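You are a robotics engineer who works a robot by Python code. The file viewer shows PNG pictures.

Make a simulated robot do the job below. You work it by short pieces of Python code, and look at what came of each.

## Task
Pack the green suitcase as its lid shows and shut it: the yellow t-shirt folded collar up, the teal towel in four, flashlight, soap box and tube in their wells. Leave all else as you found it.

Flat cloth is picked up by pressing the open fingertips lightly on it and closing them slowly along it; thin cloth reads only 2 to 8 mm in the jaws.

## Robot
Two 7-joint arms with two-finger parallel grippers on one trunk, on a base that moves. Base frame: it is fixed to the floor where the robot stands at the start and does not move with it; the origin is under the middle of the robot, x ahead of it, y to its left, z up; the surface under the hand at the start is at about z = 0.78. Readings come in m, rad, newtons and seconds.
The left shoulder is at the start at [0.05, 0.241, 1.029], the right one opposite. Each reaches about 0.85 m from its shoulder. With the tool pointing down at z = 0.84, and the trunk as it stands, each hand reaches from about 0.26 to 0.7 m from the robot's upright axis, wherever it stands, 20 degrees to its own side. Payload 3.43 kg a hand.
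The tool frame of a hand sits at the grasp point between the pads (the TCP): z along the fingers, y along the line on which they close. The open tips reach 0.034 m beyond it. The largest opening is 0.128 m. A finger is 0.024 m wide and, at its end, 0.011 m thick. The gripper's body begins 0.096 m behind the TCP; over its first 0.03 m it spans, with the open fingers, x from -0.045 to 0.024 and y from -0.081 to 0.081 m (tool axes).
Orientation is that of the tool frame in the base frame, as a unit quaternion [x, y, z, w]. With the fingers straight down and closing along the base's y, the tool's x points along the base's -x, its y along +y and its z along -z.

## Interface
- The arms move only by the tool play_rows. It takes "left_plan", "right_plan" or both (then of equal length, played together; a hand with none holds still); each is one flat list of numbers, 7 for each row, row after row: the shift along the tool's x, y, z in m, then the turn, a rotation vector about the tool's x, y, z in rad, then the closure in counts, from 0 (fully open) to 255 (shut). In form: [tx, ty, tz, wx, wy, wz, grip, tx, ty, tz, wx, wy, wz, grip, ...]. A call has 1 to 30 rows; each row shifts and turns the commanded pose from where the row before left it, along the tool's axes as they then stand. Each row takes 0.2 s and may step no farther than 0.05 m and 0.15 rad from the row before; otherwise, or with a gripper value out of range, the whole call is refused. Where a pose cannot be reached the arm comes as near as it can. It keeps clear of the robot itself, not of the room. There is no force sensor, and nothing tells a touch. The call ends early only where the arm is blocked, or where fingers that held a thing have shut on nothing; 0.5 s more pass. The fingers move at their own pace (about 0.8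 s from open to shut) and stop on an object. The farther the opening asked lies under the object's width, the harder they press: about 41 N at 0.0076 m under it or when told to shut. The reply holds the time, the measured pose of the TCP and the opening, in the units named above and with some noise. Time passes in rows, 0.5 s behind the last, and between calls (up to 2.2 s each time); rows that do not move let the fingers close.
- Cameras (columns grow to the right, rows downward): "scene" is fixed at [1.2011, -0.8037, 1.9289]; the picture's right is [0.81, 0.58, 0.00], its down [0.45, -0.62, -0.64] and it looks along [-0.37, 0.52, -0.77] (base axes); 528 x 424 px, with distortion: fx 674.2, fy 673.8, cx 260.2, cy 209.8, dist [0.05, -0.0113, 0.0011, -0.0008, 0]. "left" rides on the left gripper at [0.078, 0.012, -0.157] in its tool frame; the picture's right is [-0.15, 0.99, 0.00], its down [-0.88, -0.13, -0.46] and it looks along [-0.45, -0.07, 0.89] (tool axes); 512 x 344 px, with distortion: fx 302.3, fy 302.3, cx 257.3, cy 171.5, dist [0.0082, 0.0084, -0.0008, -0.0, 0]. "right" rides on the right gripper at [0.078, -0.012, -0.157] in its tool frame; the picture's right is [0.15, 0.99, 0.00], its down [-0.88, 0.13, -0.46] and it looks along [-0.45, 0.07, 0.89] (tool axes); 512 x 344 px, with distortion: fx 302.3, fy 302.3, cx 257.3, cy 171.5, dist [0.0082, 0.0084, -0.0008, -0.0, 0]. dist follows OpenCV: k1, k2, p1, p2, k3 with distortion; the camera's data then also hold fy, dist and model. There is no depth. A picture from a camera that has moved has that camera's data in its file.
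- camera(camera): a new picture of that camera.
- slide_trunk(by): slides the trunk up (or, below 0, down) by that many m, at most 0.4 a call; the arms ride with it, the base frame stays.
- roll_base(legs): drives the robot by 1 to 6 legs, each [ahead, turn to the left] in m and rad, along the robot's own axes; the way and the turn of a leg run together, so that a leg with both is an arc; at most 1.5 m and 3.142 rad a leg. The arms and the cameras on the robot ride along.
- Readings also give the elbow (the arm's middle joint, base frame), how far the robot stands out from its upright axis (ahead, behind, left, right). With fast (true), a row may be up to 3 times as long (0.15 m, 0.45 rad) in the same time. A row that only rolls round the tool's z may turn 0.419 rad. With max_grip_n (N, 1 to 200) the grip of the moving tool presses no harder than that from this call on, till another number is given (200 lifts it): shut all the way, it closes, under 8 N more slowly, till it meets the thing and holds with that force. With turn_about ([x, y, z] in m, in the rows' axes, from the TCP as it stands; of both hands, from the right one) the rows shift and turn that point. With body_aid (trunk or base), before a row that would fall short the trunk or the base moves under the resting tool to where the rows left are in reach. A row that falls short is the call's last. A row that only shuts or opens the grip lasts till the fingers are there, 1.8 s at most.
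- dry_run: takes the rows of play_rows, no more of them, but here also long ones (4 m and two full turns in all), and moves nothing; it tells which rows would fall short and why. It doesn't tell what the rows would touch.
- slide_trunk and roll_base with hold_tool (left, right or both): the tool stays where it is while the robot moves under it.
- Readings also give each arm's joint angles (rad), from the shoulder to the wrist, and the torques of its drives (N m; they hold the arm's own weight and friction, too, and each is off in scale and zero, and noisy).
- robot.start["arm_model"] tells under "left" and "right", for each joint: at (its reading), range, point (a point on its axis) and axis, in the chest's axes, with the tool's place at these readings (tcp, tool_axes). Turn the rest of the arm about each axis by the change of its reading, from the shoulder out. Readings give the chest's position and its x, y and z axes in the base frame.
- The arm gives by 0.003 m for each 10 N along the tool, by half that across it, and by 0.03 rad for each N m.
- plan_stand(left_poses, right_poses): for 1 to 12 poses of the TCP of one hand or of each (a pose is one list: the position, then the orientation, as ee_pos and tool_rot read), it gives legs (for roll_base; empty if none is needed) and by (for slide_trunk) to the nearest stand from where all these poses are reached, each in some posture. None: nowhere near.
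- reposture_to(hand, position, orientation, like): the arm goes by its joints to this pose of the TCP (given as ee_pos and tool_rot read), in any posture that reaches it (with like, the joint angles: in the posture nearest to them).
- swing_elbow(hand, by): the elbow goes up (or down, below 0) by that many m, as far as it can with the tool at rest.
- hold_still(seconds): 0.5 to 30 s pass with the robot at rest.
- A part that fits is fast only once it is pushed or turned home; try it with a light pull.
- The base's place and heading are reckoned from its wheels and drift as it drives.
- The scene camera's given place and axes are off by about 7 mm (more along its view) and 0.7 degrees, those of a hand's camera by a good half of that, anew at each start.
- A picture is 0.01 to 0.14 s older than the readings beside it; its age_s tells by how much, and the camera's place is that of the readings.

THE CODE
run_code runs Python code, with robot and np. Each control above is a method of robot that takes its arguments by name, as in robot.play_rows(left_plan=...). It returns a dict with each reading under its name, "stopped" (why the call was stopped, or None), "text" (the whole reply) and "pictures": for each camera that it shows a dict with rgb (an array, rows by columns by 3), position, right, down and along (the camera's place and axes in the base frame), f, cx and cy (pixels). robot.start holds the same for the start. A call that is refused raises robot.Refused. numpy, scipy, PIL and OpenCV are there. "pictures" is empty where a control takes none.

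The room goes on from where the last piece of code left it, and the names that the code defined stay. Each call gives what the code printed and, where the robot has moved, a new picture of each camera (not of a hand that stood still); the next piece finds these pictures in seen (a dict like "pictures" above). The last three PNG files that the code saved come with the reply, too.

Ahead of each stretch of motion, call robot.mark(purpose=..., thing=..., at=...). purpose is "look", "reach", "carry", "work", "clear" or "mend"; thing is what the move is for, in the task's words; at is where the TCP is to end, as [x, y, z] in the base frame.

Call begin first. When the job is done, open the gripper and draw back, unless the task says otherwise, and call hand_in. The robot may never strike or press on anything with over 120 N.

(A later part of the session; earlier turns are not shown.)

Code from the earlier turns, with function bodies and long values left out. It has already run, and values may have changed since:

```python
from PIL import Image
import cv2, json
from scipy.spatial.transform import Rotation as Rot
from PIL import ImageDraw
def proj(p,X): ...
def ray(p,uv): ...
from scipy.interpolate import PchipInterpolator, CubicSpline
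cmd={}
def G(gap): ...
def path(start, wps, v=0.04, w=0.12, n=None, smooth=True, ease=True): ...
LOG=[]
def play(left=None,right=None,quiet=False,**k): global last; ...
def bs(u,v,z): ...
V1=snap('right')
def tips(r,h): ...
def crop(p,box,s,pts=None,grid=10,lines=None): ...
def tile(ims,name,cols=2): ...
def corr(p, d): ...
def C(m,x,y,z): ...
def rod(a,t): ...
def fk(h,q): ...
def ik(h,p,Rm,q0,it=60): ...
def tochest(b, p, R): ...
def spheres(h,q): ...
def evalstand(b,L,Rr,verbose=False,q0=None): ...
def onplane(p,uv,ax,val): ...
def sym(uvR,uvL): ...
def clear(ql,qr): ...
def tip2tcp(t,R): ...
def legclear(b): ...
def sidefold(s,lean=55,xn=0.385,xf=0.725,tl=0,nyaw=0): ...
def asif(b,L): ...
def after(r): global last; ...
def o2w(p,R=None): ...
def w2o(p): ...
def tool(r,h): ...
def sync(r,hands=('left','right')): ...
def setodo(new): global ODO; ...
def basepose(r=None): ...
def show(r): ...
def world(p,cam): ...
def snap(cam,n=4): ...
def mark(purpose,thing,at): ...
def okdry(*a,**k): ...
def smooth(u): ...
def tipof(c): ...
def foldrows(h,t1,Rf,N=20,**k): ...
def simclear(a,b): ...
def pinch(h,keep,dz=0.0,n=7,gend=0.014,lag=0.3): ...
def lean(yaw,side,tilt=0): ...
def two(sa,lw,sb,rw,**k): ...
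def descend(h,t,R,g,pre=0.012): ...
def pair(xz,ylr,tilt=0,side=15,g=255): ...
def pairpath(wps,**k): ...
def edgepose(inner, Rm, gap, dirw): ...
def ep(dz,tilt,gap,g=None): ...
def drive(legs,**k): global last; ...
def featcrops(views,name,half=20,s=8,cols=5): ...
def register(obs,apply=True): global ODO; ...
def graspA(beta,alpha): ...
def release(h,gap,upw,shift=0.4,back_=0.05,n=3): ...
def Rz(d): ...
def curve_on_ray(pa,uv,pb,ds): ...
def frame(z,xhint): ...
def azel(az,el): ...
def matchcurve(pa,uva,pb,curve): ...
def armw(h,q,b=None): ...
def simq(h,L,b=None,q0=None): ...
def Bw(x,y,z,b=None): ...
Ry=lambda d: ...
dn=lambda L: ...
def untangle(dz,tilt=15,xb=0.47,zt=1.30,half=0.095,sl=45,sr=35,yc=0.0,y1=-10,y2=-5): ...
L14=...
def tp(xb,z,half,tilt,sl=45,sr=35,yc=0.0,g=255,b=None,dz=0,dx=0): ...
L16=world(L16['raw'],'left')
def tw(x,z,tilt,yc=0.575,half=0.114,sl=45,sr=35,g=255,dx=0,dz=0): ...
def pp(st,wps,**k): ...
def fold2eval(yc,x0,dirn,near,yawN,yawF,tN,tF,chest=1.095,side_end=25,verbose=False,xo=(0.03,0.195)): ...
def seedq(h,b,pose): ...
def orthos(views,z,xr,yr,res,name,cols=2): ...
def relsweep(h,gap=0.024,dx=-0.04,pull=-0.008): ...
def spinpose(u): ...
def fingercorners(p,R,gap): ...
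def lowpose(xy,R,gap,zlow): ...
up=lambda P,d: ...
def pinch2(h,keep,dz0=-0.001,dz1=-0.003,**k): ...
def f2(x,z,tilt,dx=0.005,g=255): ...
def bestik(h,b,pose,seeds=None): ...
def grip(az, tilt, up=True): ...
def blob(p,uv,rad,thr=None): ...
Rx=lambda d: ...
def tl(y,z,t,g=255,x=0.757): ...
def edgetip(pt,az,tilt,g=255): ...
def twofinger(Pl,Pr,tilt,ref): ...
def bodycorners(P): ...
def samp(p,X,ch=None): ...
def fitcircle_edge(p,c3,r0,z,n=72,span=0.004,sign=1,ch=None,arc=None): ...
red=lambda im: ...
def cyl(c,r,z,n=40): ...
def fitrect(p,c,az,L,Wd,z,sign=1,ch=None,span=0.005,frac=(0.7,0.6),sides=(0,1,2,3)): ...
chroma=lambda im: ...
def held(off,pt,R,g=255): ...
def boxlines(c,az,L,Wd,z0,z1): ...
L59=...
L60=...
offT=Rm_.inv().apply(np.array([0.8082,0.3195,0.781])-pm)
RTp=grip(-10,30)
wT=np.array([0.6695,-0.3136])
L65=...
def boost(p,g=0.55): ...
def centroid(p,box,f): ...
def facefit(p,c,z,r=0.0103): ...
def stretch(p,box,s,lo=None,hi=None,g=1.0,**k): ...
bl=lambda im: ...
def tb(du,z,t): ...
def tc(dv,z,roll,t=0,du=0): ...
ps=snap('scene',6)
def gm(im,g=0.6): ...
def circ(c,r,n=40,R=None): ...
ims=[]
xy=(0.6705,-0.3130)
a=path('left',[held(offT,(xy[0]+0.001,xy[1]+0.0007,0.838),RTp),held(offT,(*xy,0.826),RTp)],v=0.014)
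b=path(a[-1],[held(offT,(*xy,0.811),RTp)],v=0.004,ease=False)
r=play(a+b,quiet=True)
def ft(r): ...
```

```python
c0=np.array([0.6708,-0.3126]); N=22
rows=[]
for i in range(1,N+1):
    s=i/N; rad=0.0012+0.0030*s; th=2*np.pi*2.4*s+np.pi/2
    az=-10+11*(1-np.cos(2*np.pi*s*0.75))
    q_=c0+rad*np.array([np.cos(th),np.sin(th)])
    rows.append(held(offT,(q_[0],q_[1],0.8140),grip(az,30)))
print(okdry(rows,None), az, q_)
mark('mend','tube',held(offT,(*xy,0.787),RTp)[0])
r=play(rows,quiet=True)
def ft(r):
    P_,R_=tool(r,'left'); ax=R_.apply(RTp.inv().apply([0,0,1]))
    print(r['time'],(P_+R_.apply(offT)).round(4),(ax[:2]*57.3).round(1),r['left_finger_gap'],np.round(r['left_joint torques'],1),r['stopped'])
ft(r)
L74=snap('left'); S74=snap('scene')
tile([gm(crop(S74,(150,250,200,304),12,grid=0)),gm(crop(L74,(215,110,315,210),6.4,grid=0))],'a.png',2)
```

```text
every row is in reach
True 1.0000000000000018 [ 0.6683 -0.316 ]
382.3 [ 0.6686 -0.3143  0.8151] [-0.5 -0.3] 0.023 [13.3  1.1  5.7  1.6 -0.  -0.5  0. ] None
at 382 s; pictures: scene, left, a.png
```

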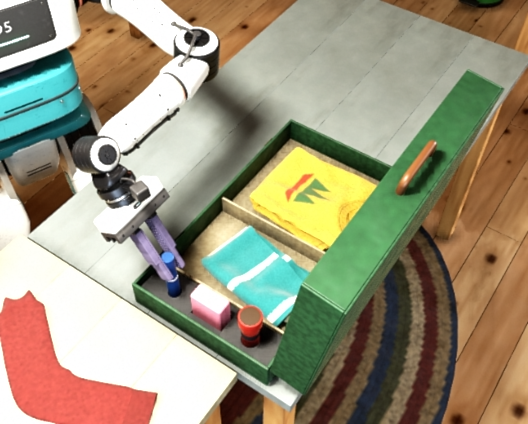

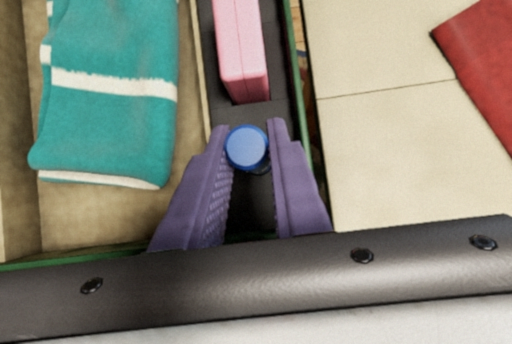

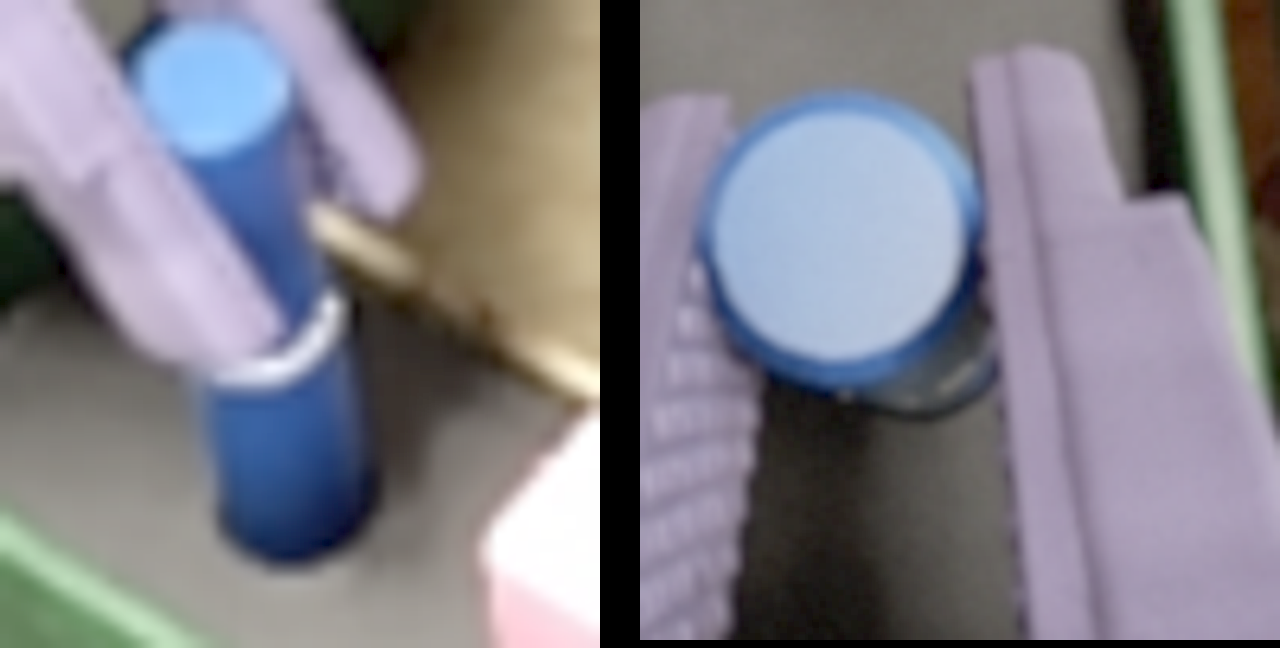

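```python
xy=(0.6700,-0.3130)
a=path('left',[held(offT,(*xy,0.811),grip(-1,30)),held(offT,(*xy,0.799),grip(-6,30))],v=0.003,ease=False)
print(len(a))
r=play(a,quiet=True); ft(r)
```

```text
6
383.7 [ 0.6687 -0.3141  0.8082] [-0.6 -0.1] 0.023 [ 7.4  2.6  2.2  0.3  0.7 -0.5  0.1] None
at 384 s; pictures: scene, left
```

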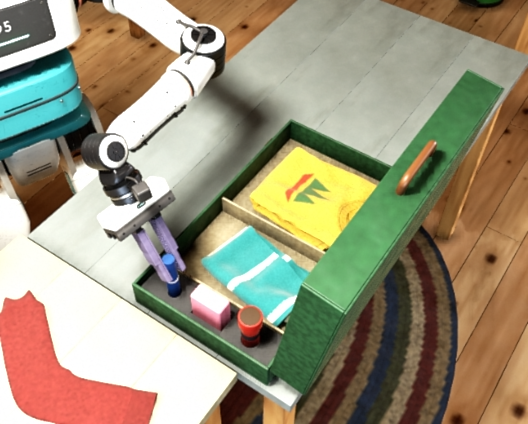

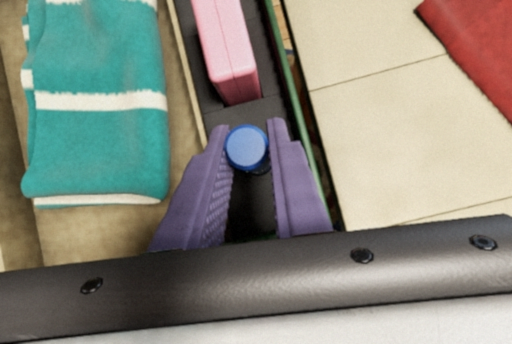

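```python
xy=(0.6697,-0.3133)
mark('work','tube',held(offT,(*xy,0.785),RTp)[0])
a=path('left',[held(offT,(*xy,0.791),grip(-12,30)),held(offT,(*xy,0.783),grip(-5,30))],v=0.0025,w=0.035,ease=False,smooth=False)
print(len(a))
r=play(a,quiet=True); ft(r)
L75=snap('left'); S75=snap('scene')
tile([gm(crop(S75,(150,250,200,304),12,grid=0)),gm(crop(L75,(215,110,315,210),6.4,grid=0))],'a.png',2)
```

```text
7
385.7 [ 0.6691 -0.314   0.7916] [-0.5  0. ] 0.023 [ 8.5  1.3  2.2  0.2  0.9 -0.5  0. ] None
at 386 s; pictures: scene, left, a.png
```

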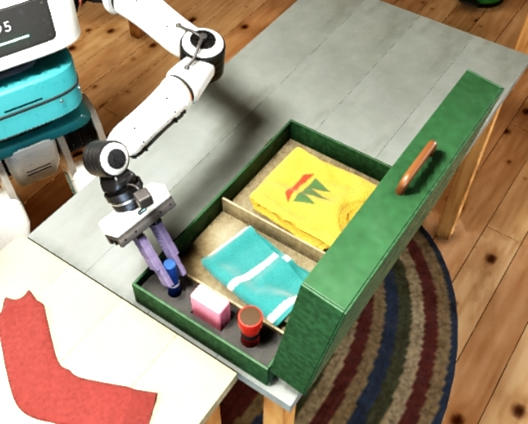

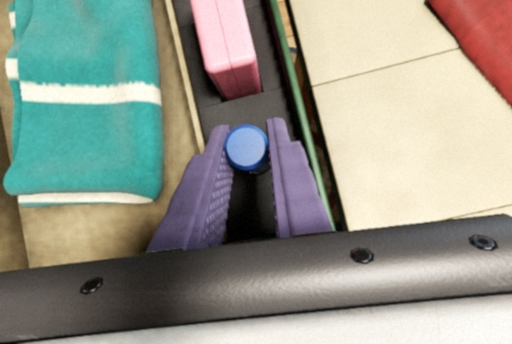

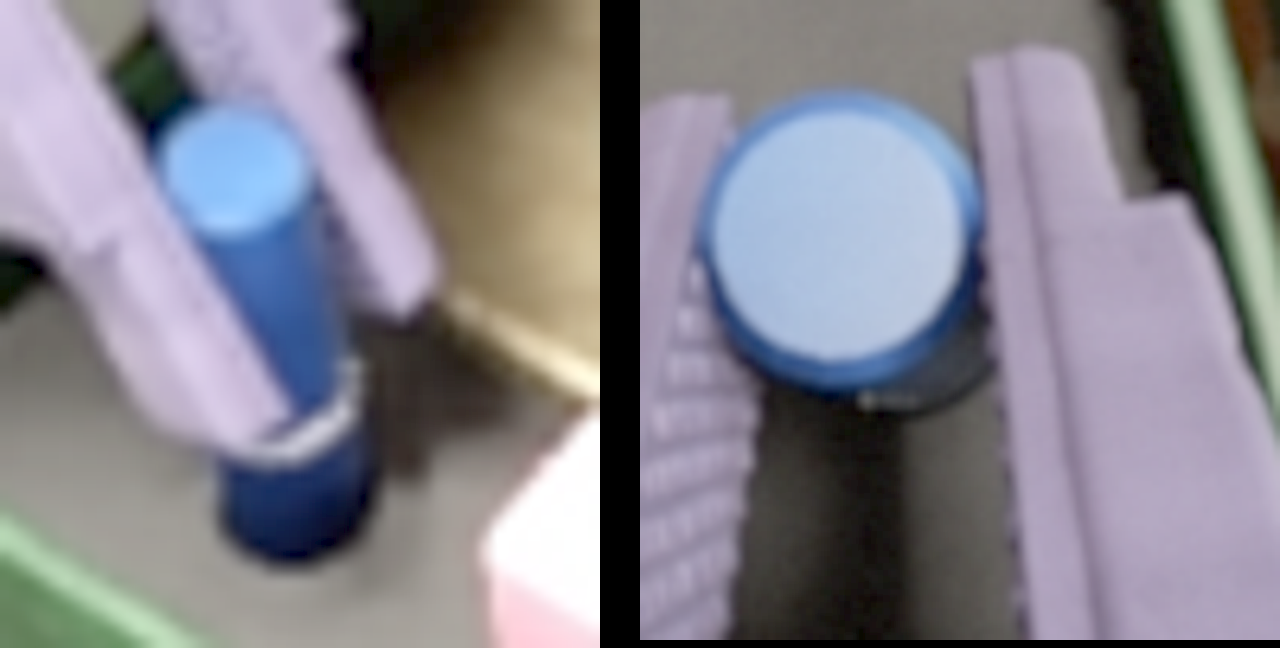

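```python
a=path('left',[held(offT,(*xy,0.763),grip(-11,30))],v=0.0035,w=0.035,ease=False,smooth=False)
print(len(a))
r=play(a,quiet=True); ft(r)
L76=snap('left'); S76=snap('scene')
tile([gm(crop(S76,(150,250,200,304),12,grid=0,lines=[circ([*wT,0.907],0.0115)])),gm(crop(L76,(215,110,315,210),6.4,grid=0))],'a.png',2)
```

```text
6
387.3 [ 0.6715 -0.3148  0.7751] [-1.   0.2] 0.0238 [ 4.4  1.1  0.7  1.8  1.9 -0.5  0.1] None
at 387 s; pictures: scene, left, a.png
```

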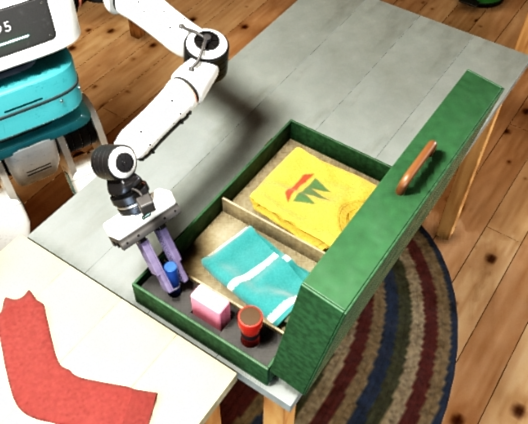

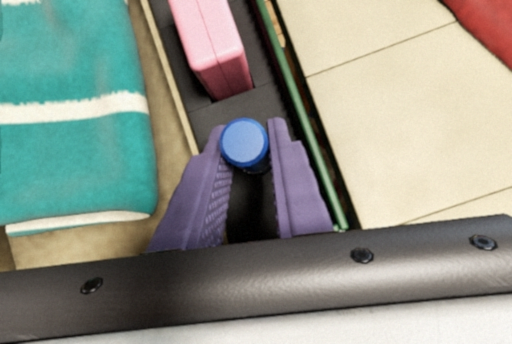

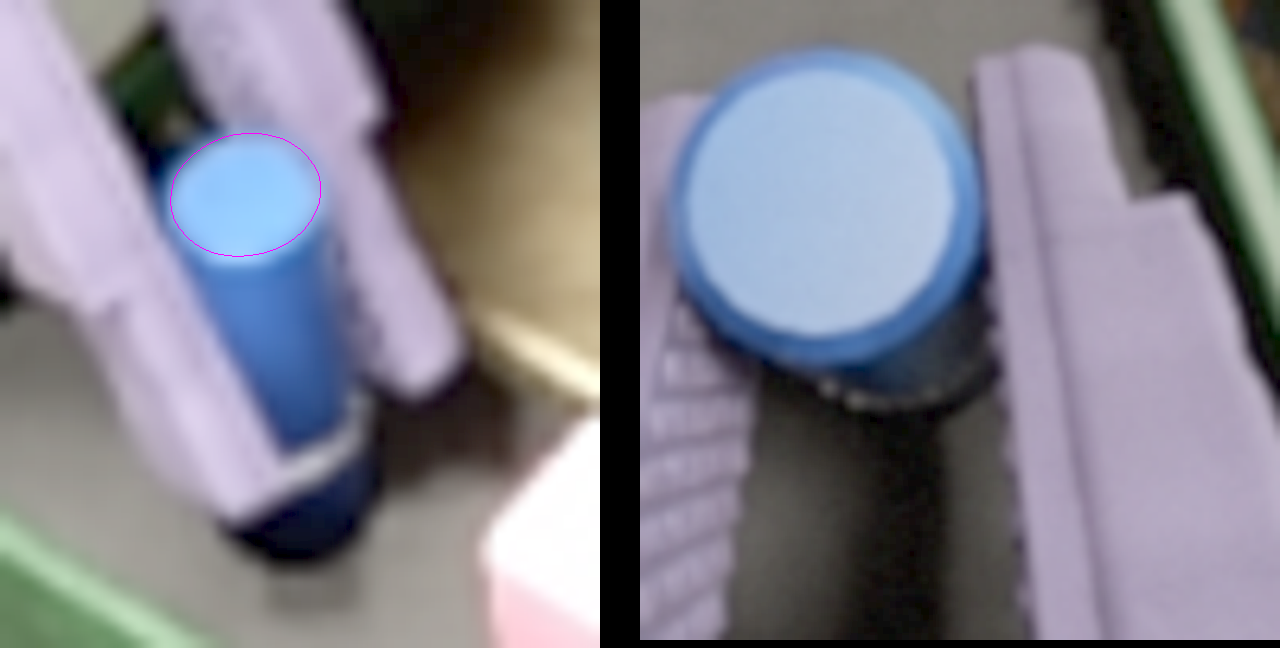

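```python
def topcent(q,box):
    a=np.asarray(q['rgb']).astype(float)[box[1]:box[3],box[0]:box[2]]
    A=cv2.resize(a,None,fx=8,fy=8,interpolation=cv2.INTER_CUBIC)
    m=(A[...,2]>200)&(A[...,2]-A[...,0]>70)&(A[...,1]>125)
    n,l,st,c=cv2.connectedComponentsWithStats(m.astype(np.uint8)); k=1+np.argmax(st[1:,4])
    return c[k]/8-0.4375+np.array(box[:2]), np.sqrt(st[k,4]/np.pi)/8
for nm in ['S67','S69','S74','S75','S76']:
    q=globals()[nm]; c_,r_=topcent(q,(155,245,185,280))
    zs=np.linspace(0.89,0.96,701); pp=proj(q,np.c_[np.full(701,wT[0]),np.full(701,wT[1]),zs]); k=np.argmin(np.linalg.norm(pp-c_,axis=1))
    print(nm,c_.round(2),round(r_,2),zs[k].round(4),(pp[k]-c_).round(2))
```

```text
S67 [168.9  256.27] 5.58 0.9368 [-0.46  0.06]
S69 [169.07 256.32] 5.56 0.9365 [-0.61  0.1 ]
S74 [167.26 256.89] 5.72 0.9357 [ 1.25 -0.21]
S75 [169.13 263.8 ] 5.24 0.9134 [ 0.53 -0.07]
S76 [170.06 266.29] 5.67 0.9051 [0.01 0.01]
at 387 s; pictures: none, as the robot has not moved
```

```python
H0=np.array([0.99,-0.07,1.19])
res=[]
for k,v in list(globals().items()):
    if isinstance(v,dict) and 'rgb' in v and k[0] in 'LRV':
        try:
            uv=proj(v,[H0+[0,0.05,0],H0-[0,0.05,0]]); d=(H0-np.array(v['position']))@np.array(v['along'])
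            if d>0.1 and (uv[:,0]>0).all() and (uv[:,0]<512).all() and (uv[:,1]>0).all() and (uv[:,1]<260).all(): res.append((round(d,3),k,uv.round().tolist(),np.round(v['position'],2).tolist()))
        except Exception as e: pass
for a in sorted(res): print(a)
tile([gm(crop(ps,(370,120,470,220),10,grid=10),0.8)],'a.png',1)
```

```text
(np.float64(0.645), 'V1', [[277.0, 260.0], [231.0, 256.0]], [0.35, -0.2, 1.04])
(np.float64(0.92), 'L14', [[361.0, 161.0], [340.0, 176.0]], [0.27, 0.54, 1.39])
(np.float64(0.93), 'L15', [[371.0, 174.0], [348.0, 185.0]], [0.27, 0.56, 1.4])
(np.float64(0.936), 'L16', [[418.0, 134.0], [406.0, 147.0]], [0.52, 0.84, 1.45])
at 387 s; pictures: a.png
```

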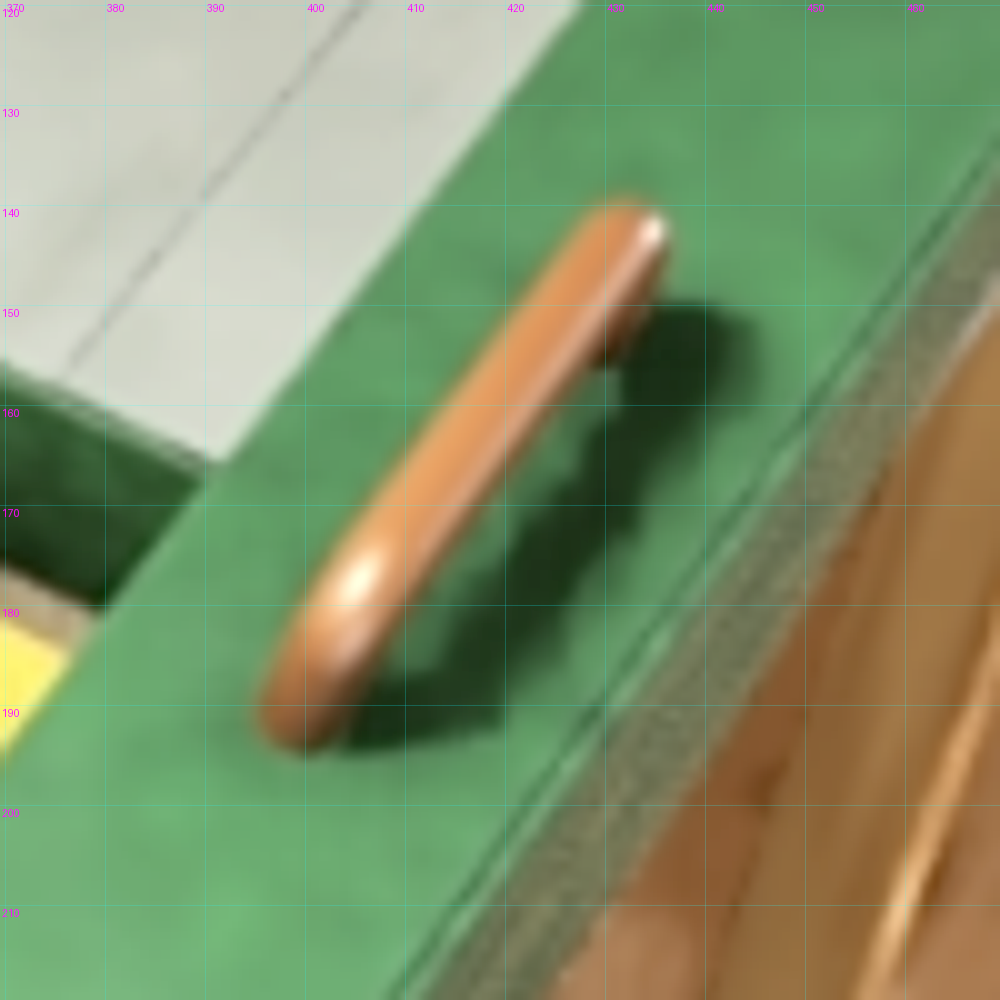

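```python
yaw=np.radians(0.7); ex=np.array([np.cos(yaw),np.sin(yaw),0]); ey=np.array([-np.sin(yaw),np.cos(yaw),0]); ez=np.array([0,0,1.])
HG=np.array([0.9145,-0.072,0.846])
def lidpt(a,h,s,ang,HG=HG):
    # a: along the lid from the hinge, h: toward its outer face, s: along the hinge; ang: opening angle
    t=np.radians(ang); d=-ex*np.cos(t)+ez*np.sin(t); n=ex*np.sin(t)+ez*np.cos(t)
    return HG+a*d+h*n+s*ey
def lidlines(ang,L=0.315,D=0.066,W=0.282):
    out=[]
    for h in (0,D): out.append([lidpt(a,h,s,ang) for a,s in [(0,-W),(L,-W),(L,W),(0,W),(0,-W)]])
    for a,s in [(0,-W),(L,-W),(L,W),(0,W)]: out.append([lidpt(a,0,s,ang),lidpt(a,D,s,ang)])
    return out
def hline(ang,a=0.315,ha=0.026,h=0.033,w=0.055): return [lidpt(a,h,-w,ang),lidpt(a+ha*0.8,h,-w*0.9,ang),lidpt(a+ha,h,-w*0.6,ang),lidpt(a+ha,h,w*0.6,ang),lidpt(a+ha*0.8,h,w*0.9,ang),lidpt(a,h,w,ang)]
Ls=lidlines(98.7)+[hline(98.7)]
tile([crop(ps,(240,50,528,424),3.2,grid=0,lines=Ls)],'a.png',1)
tile([gm(crop(L14,(300,120,420,240),6.5,grid=10,lines=Ls)),gm(crop(L16,(360,90,480,210),6.5,grid=10,lines=Ls))],'b.png',2)
tile([gm(crop(V1,(0,0,512,344),2.5,grid=0,lines=Ls),0.8)],'c.png',1)
```

```text
at 387 s; pictures: a.png, b.png, c.png
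```

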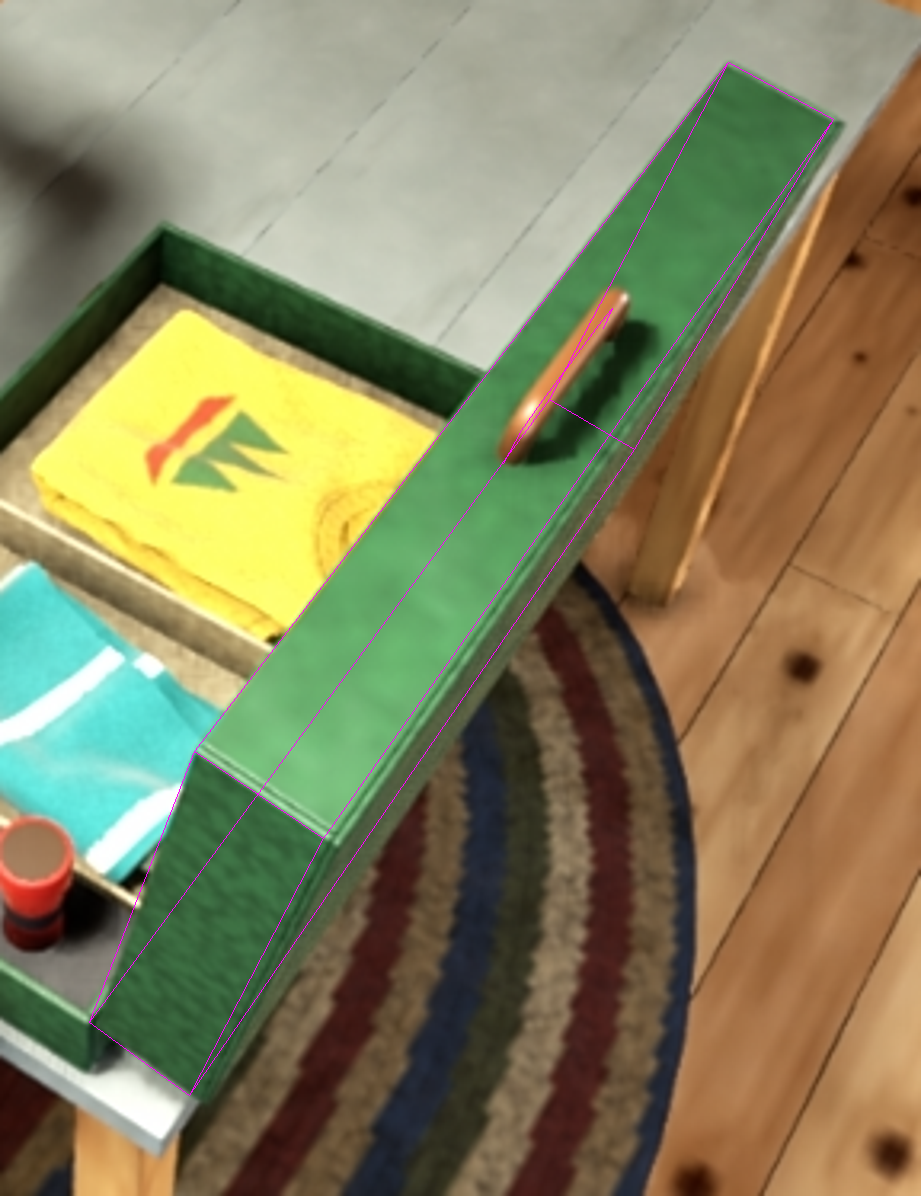

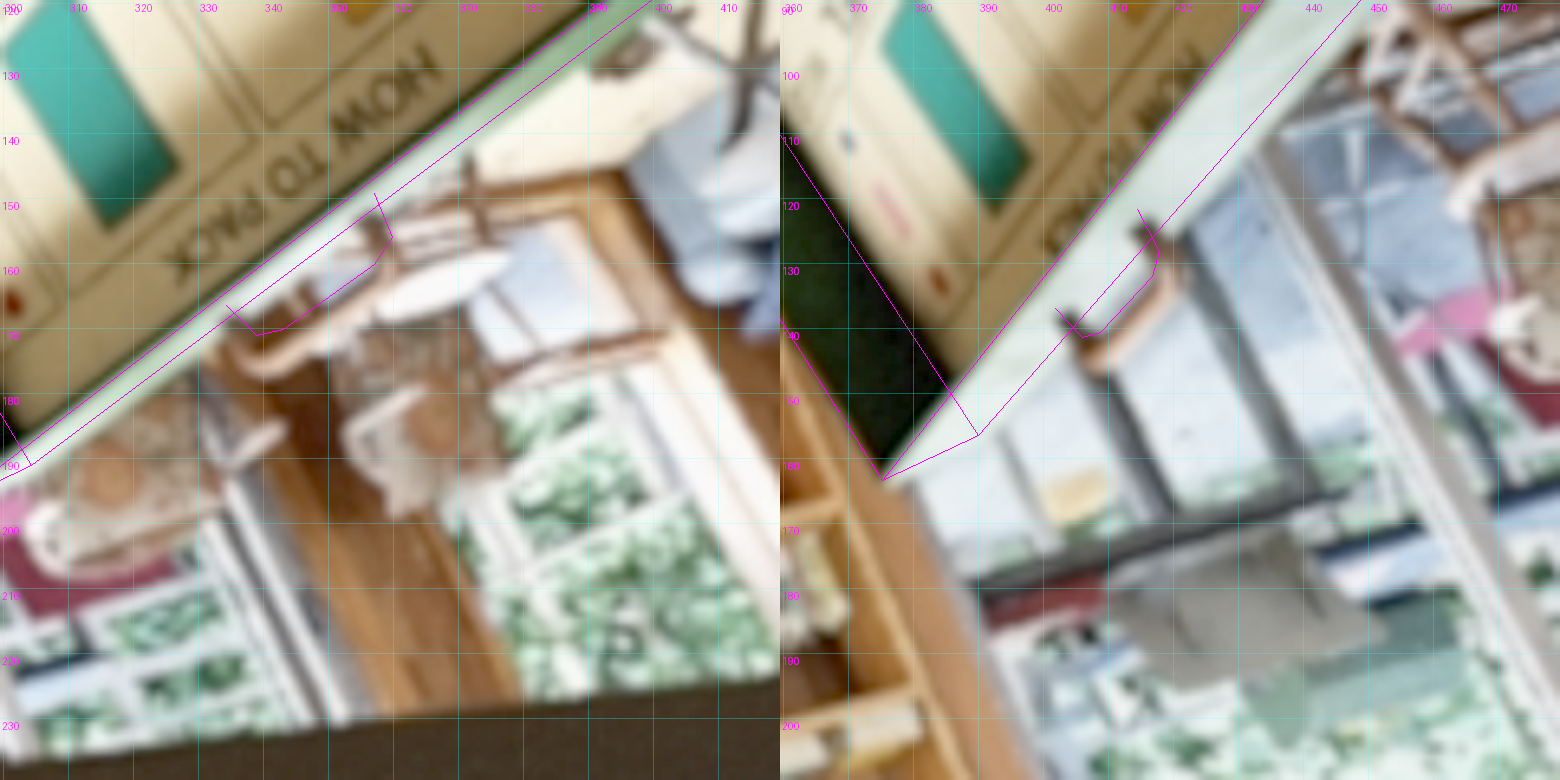

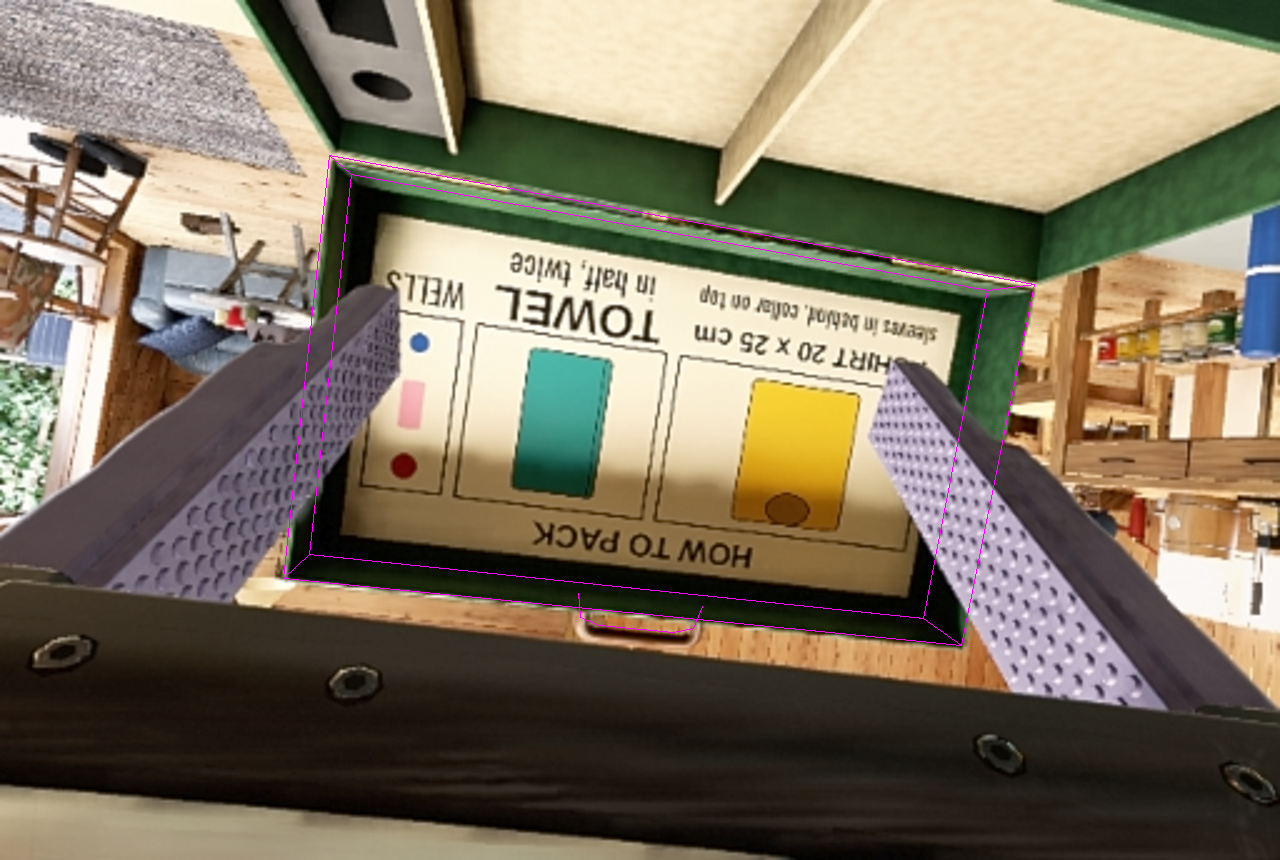

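```python
tile([crop(L59,(40,0,260,230),3.5,grid=0),crop(L65,(0,0,220,230),3.5,grid=0)],'a.png',2)
tile([crop(ps,(190,130,390,340),6,grid=0)],'b.png',1)
tile([crop(L60,(120,0,512,260),3.5,grid=0)],'c.png',1)
```

```text
at 387 s; pictures: a.png, b.png, c.png
```

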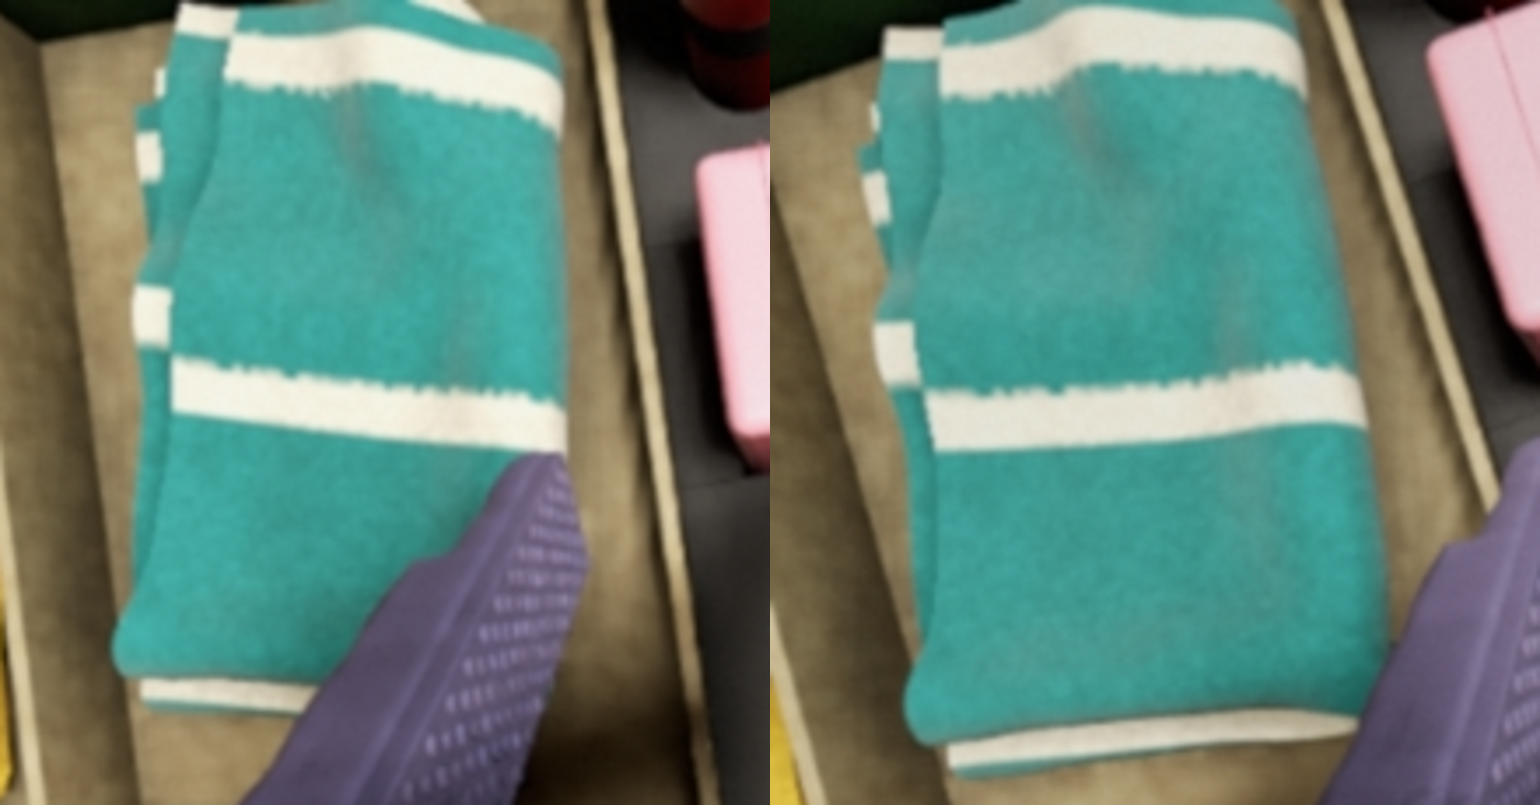

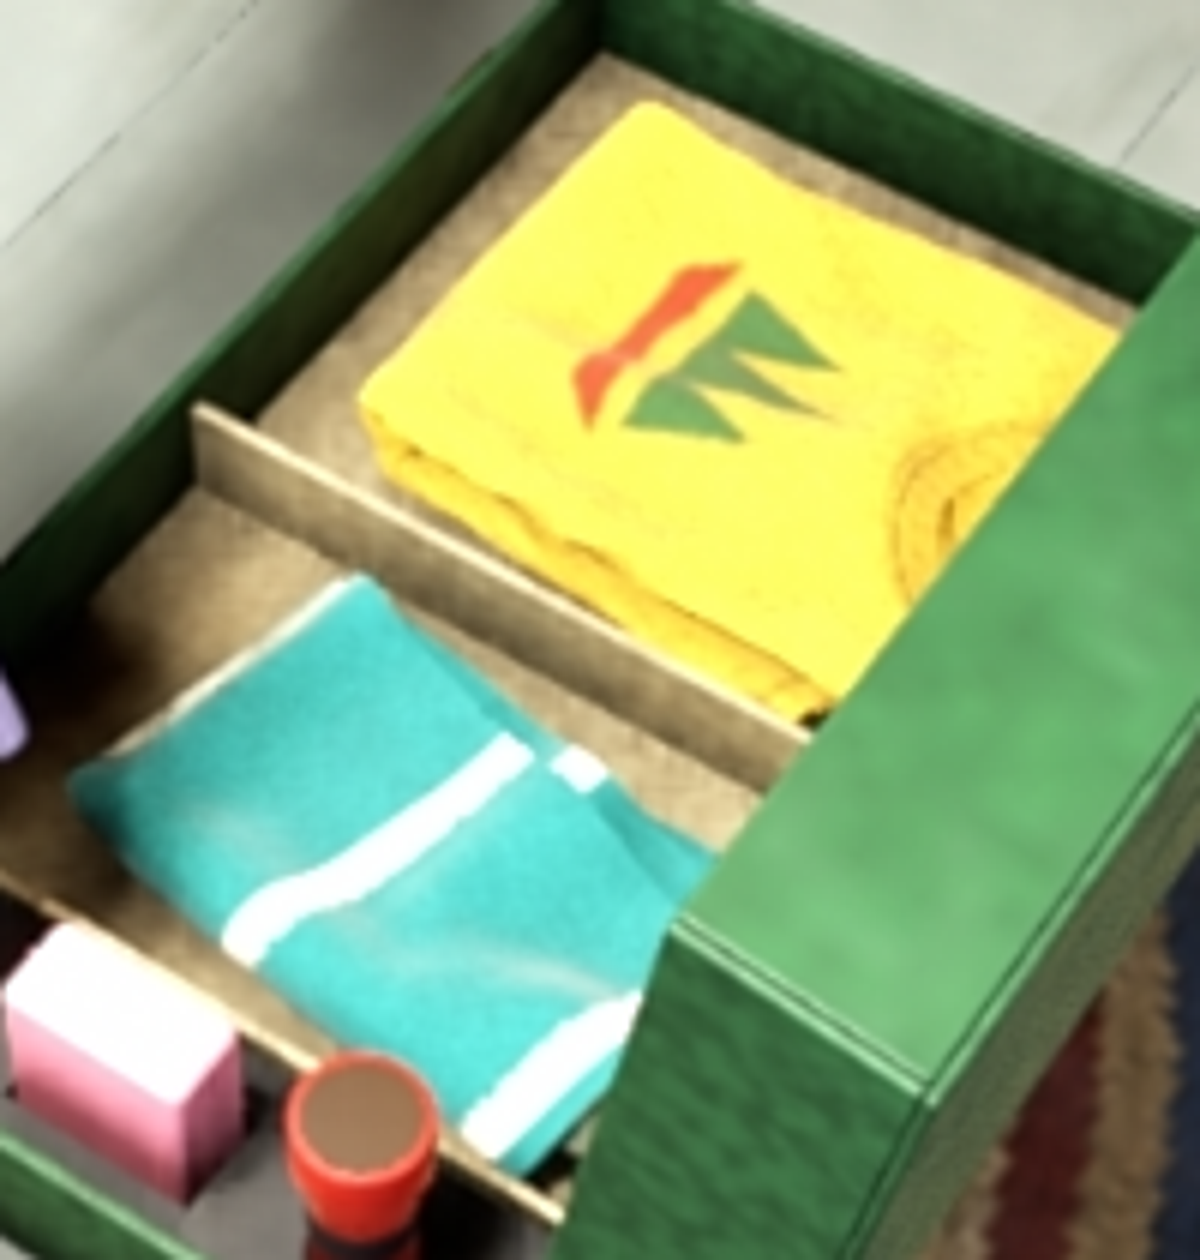

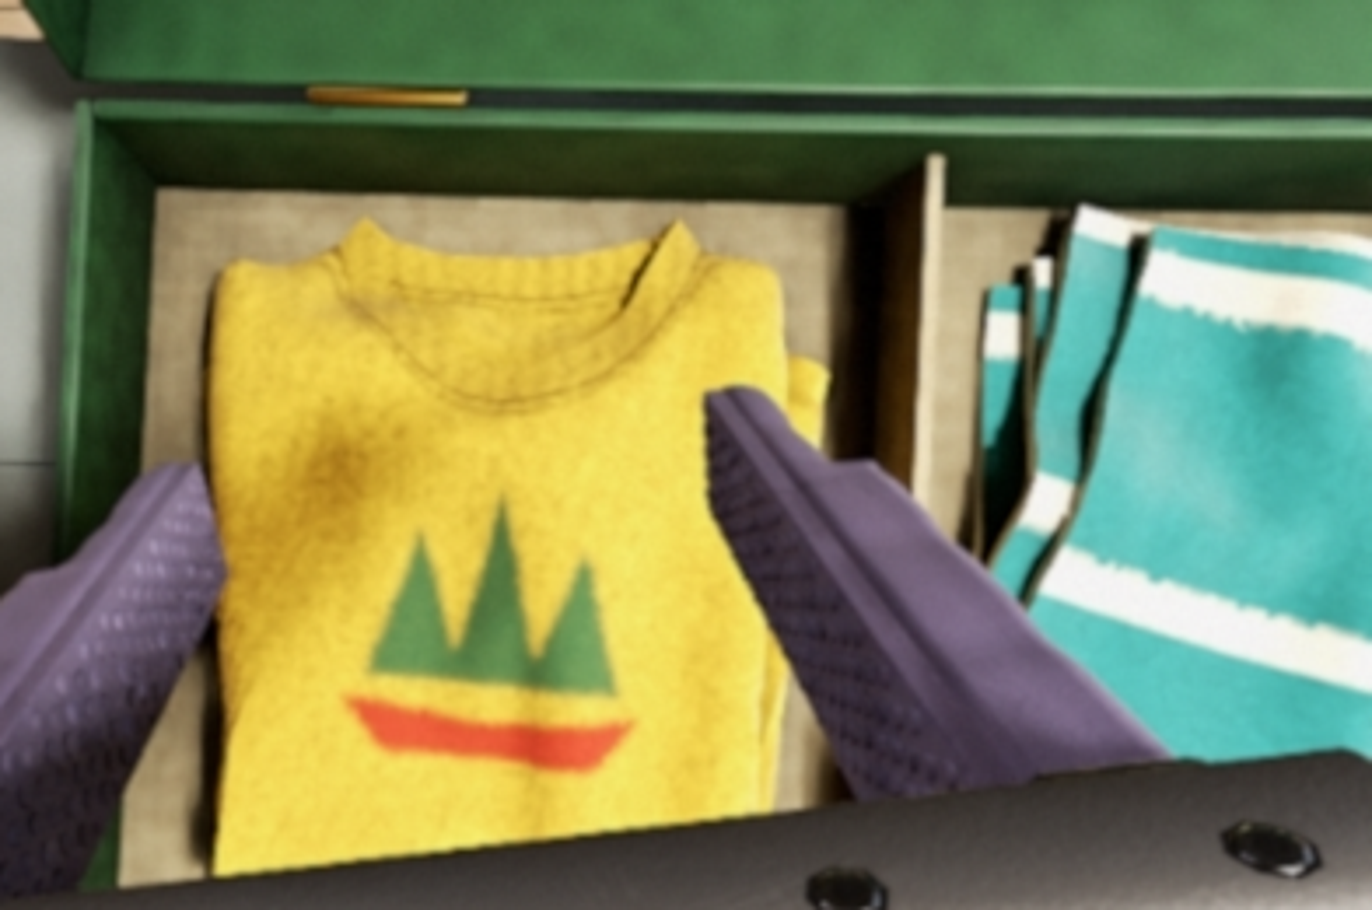

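```python
print(robot.start['arm_model']['left'])
tile([crop(L59,(80,100,400,260),4.8,grid=10)],'a.png',1)
```

```text
{'at': [2.09701, 0.49358, -1.66086, 1.65283, -1.09485, 1.69245, -1.97362], 'range': [[-1.15192, 2.96706], [-0.40143, 2.56563], [-2.56563, 2.56563], [0.03491, 2.51327], [-2.86234, 2.86234], [-2.00713, 2.00713], [-3.00197, 3.00197]], 'point': [[0.05, 0.1768, 0.0], [0.05, 0.2412, 0.0], [0.1208, 0.2852, 0.0411], [0.2951, 0.3705, 0.1403], [0.3484, 0.2908, 0.1611], [0.4278, 0.1046, 0.1861], [0.4278, 0.1045, 0.1311]], 'axis': [[0.0, -1.0, 0.0], [-0.5022, 0.0, 0.8647], [-0.7615, -0.4737, -0.4423], [0.4634, 0.0791, -0.8826], [-0.3892, 0.913, -0.1225], [0.9199, 0.392, -0.0009], [0.0004, 0.0015, 1.0]], 'slides': [False, False, False, False, False, False, False], 'tcp': [0.4277, 0.1042, -0.0499], 'tool_axes': [[-1.0, -0.0001, 0.0004], [-0.0001, 1.0, -0.0015], [-0.0004, -0.0015, -1.0]]}
at 387 s; pictures: a.png
```

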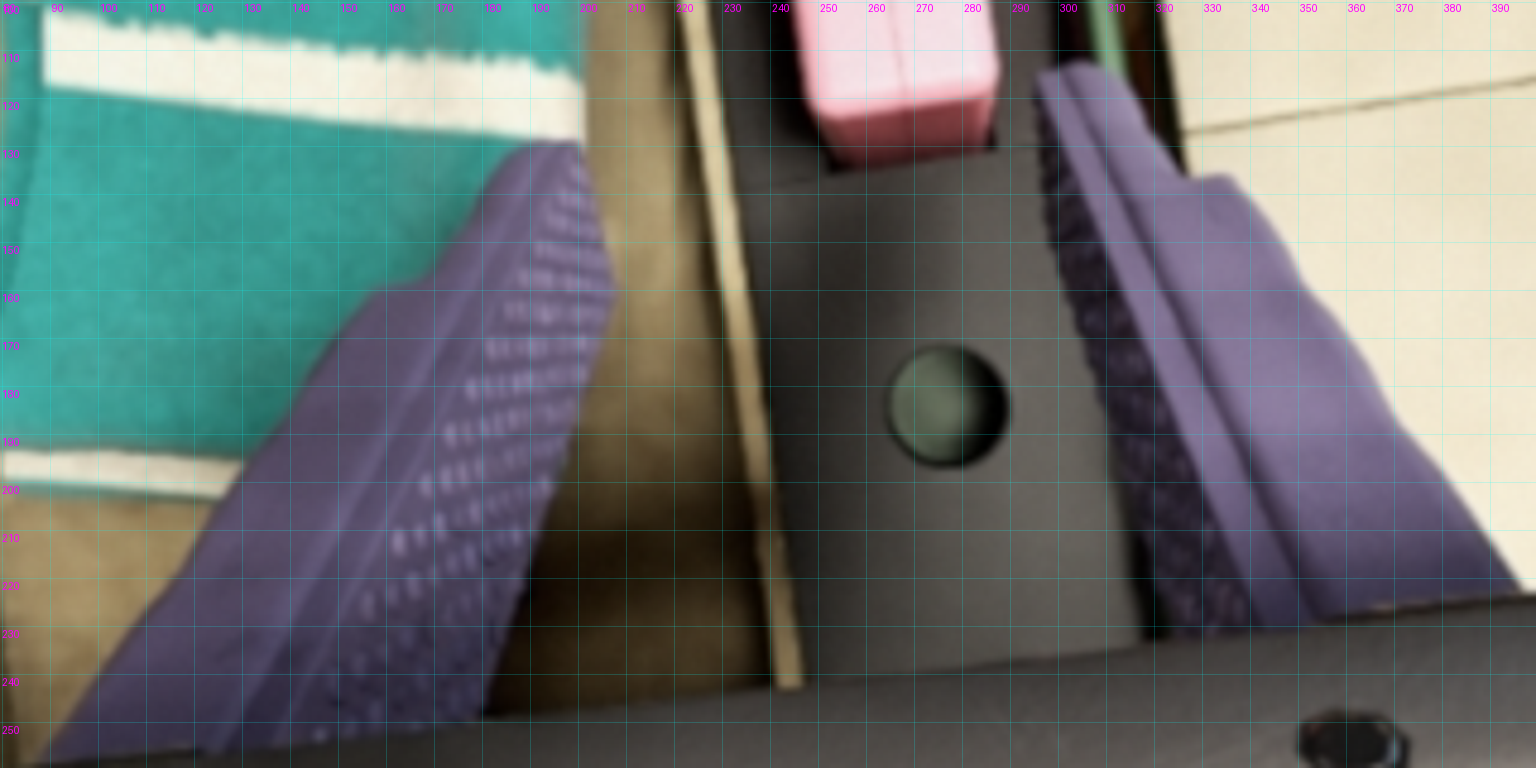

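```python
rr=[r for r in LOG if abs(r['time']-351.1)<0.05][0]; P_,R_=tool(rr,'left')
o=R_.inv().apply(np.array(L59['position'])-P_)
for uv in [(295,115),(309,113.5),(319,128),(326,136),(335,136),(351,159),(370,187),(397,223),(344,229)]:
    d=R_.inv().apply(ray(L59,[uv])[0]); t=(0.012-o[0])/d[0]; print(uv,(o+t*d).round(4))
def hpose(ang,pitch,beta,side=1,a=0.352,h=0.034,s=0.0,ahead=0.010,g=255,dn=0.0):
    # jaws close in the plane of the lid's swing; fingers pitch down by pitch, come from the left by beta
    t=np.radians(pitch); f=ex*np.cos(t)-ez*np.sin(t); up_=ex*np.sin(t)+ez*np.cos(t)
    z=f*np.cos(np.radians(beta))-ey*np.sin(np.radians(beta)); y=-side*up_
    R=Rot.from_matrix(np.c_[np.cross(y,z),y,z]); B=lidpt(a,h,s,ang)
    return (B-ahead*z+dn*up_,R,g)
print(hpose(98.7,25,0)[1].apply([1,0,0]))
bp=basepose(); print(bp)
for side in (1,-1):
  for beta in (0,15,30):
    for p0 in (10,25,35):
        P0=hpose(98.7,p0,beta,side)
        L=path('left',[(cmd['left'][0]+[-0.02,0,0.12],None),up(P0,0)],v=0.03,w=0.1)
        q,e=simq('left',L)[-1]
        print(side,beta,p0,round(e,4),q.round(2))
```

```text
(295, 115) [0.012  0.0318 0.032 ]
(309, 113.5) [0.012  0.0405 0.0311]
(319, 128) [0.012  0.0416 0.0031]
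(326, 136) [ 0.012   0.0428 -0.0096]
(335, 136) [ 0.012   0.0469 -0.0112]
(351, 159) [ 0.012   0.0473 -0.0387]
(370, 187) [ 0.012   0.0474 -0.0621]
(397, 223) [ 0.012   0.0482 -0.0829]
(344, 229) [ 0.012   0.033  -0.0829]
[ 0.0122 -0.9999  0.    ]
(np.float64(0.07439892160478057), np.float64(-0.17040811331558842), np.float64(-20.767094000508372), np.float64(1.1621))
1 0 10 0.0 [ 1.85  0.58 -1.94  0.89 -2.56  0.66 -0.21]
1 0 25 0.0002 [ 1.83  0.45 -1.68  0.57 -2.1   0.79 -0.85]
1 0 35 0.0176 [ 1.87  0.36 -1.77  0.38 -1.78  0.91 -1.08]
1 15 10 0.0 [ 1.86  0.7  -1.94  0.91 -2.31  0.32 -0.47]
1 15 25 0.0 [ 1.79  0.57 -1.54  0.61 -1.77  0.66 -1.26]
1 15 35 0.028 [ 1.83  0.44 -1.52  0.34 -1.59  0.85 -1.45]
1 30 10 0.0001 [ 1.66  0.72 -1.49  0.7  -1.07  0.34 -2.05]
1 30 25 0.0002 [ 1.75  0.45 -1.25  0.16 -1.25  0.77 -2.08]
1 30 35 0.0287 [ 1.75  0.55 -1.29  0.38 -1.38  0.89 -1.76]
-1 0 10 0.0 [ 1.57  0.58 -1.28  0.89 -2.81  0.77  2.61]
-1 0 25 0.0001 [ 1.67  0.42 -1.1   0.57 -2.52  0.91  2.15]
-1 0 35 0.0157 [ 1.78  0.35 -1.3   0.38 -2.21  0.99  2.02]
-1 15 10 0.0 [ 1.45  0.66 -0.98  0.91 -2.47  0.56  2.09]
-1 15 25 0.0001 [ 1.62  0.53 -0.96  0.61 -2.19  0.8   1.79]
-1 15 35 0.0147 [ 1.76  0.44 -1.16  0.37 -1.94  0.92  1.7 ]
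-1 30 10 0.0002 [ 1.44  0.65 -0.82  0.7  -1.68  0.53  1.18]
-1 30 25 0.0002 [ 1.72  0.43 -0.77  0.16 -1.72  0.81  1.07]
-1 30 35 0.0314 [ 1.79  0.39 -0.95  0.08 -1.65  0.96  1.2 ]
at 387 s; pictures: none, as the robot has not moved
```

```python
A_=[98.7,85,70,50,30,15,0]
def sched(pit,bet,side,angs=None,**k):
    angs=np.linspace(98.7,0,21) if angs is None else angs
    fp=PchipInterpolator(A_[::-1],pit[::-1]); fb=PchipInterpolator(A_[::-1],bet[::-1])
    return [hpose(a,float(fp(a)),float(fb(a)),side,**k) for a in angs]
rng=np.array(robot.start['arm_model']['left']['range'])
for side in (1,-1):
  for nm,pit,bet in [('a',[22,12,10,22,35,40,42],[10]*7),('b',[22,12,10,22,35,40,42],[0]*7),('c',[20,20,22,30,40,45,45],[10]*7),('d',[20,20,22,30,40,45,45],[0]*7),('e',[20,20,22,30,40,45,45],[-10]*7)]:
    S_=sched(pit,bet,side)
    L=path('left',[(cmd['left'][0]+[-0.02,0,0.12],None),S_[0]],v=0.03,w=0.1)
    Q=simq('left',L+S_)[len(L):]
    qs=np.array([q for q,e in Q]); es=np.array([e for q,e in Q])
    print(side,nm,'err',es.max().round(4),'margin',np.minimum(qs-rng[:,0],rng[:,1]-qs).min(0).round(2),'step',np.abs(np.diff(qs,axis=0)).max(0).round(2))
    simclear(L+S_,None)
```

```text
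1 a err 0.0317 margin [1.04 0.99 0.05 0.05 0.05 0.54 2.04] step [0.66 0.28 0.83 0.34 0.29 0.11 0.49]
model: ik err 0.032, arms 0.209, chest 0.093, min elbow 0.72
1 b err 0.0156 margin [0.97 0.89 0.6  0.05 0.06 0.3  2.27] step [0.11 0.15 0.07 0.35 0.23 0.09 0.3 ]
model: ik err 0.016, arms 0.208, chest 0.072, min elbow 0.67
1 c err 0.0243 margin [0.93 1.01 0.05 0.05 0.05 0.62 2.12] step [0.42 0.22 0.63 0.24 0.16 0.11 0.4 ]
model: ik err 0.024, arms 0.208, chest 0.099, min elbow 0.76
1 d err 0.0095 margin [0.9  0.91 0.48 0.05 0.18 0.39 2.36] step [0.09 0.11 0.06 0.25 0.12 0.1  0.13]
model: ik err 0.009, arms 0.208, chest 0.080, min elbow 0.72
1 e err 0.0002 margin [0.87 0.76 0.45 0.11 0.38 0.22 2.38] step [0.07 0.13 0.05 0.31 0.09 0.13 0.14]
model: ik err 0.000, arms 0.207, chest 0.089, min elbow 0.55
-1 a err 0.0316 margin [1.38 0.95 1.54 0.05 0.05 0.37 0.05] step [0.15 0.15 0.05 0.34 0.14 0.09 0.22]
model: ik err 0.032, arms 0.213, chest 0.112, min elbow 0.71
-1 b err 0.0387 margin [1.3  0.86 1.09 0.05 0.05 0.05 0.05] step [0.13 0.15 0.1  0.35 0.12 0.09 0.19]
model: ik err 0.039, arms 0.213, chest 0.099, min elbow 0.67
-1 c err 0.0243 margin [1.4  0.97 1.55 0.05 0.05 0.3  0.05] step [0.22 0.12 0.17 0.25 0.17 0.12 0.13]
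model: ik err 0.024, arms 0.213, chest 0.109, min elbow 0.76
-1 d err 0.0264 margin [1.36 0.89 1.46 0.05 0.05 0.05 0.05] step [0.15 0.11 0.1  0.26 0.13 0.13 0.09]
model: ik err 0.026, arms 0.213, chest 0.097, min elbow 0.72
-1 e err 0.0405 margin [1.31 0.75 1.31 0.09 0.05 0.05 0.05] step [0.16 0.13 0.12 0.31 0.14 0.17 0.12]
model: ik err 0.041, arms 0.213, chest 0.109, min elbow 0.55
at 387 s; pictures: none, as the robot has not moved
```

```python
Pp=held(offT,(0.6705,-0.3138,0.7875),grip(-11,30))
a=path('left',[Pp],v=0.007,ease=False)
mark('work','tube',Pp[0]); print(len(a))
r=play(a,quiet=True); ft(r)
S77=snap('scene'); L77=snap('left')
for nm in ['S76','S77']:
    q=globals()[nm]; c_,r_=topcent(q,(155,245,185,280))
    zs=np.linspace(0.89,0.96,701); pp=proj(q,np.c_[np.full(701,wT[0]),np.full(701,wT[1]),zs]); k=np.argmin(np.linalg.norm(pp-c_,axis=1))
    print(nm,c_.round(2),round(r_,2),zs[k].round(4),(pp[k]-c_).round(2))
```

```text
4
388.4 [ 0.669  -0.313   0.7838] [ 0.4 -0.2] 0.023 [21.   1.6  9.8  1.3 -2.1 -0.5  0. ] None
S76 [170.06 266.29] 5.67 0.9051 [0.01 0.01]
S77 [170.02 263.44] 5.77 0.9141 [-0.4   0.07]
at 388 s; pictures: scene, left
```

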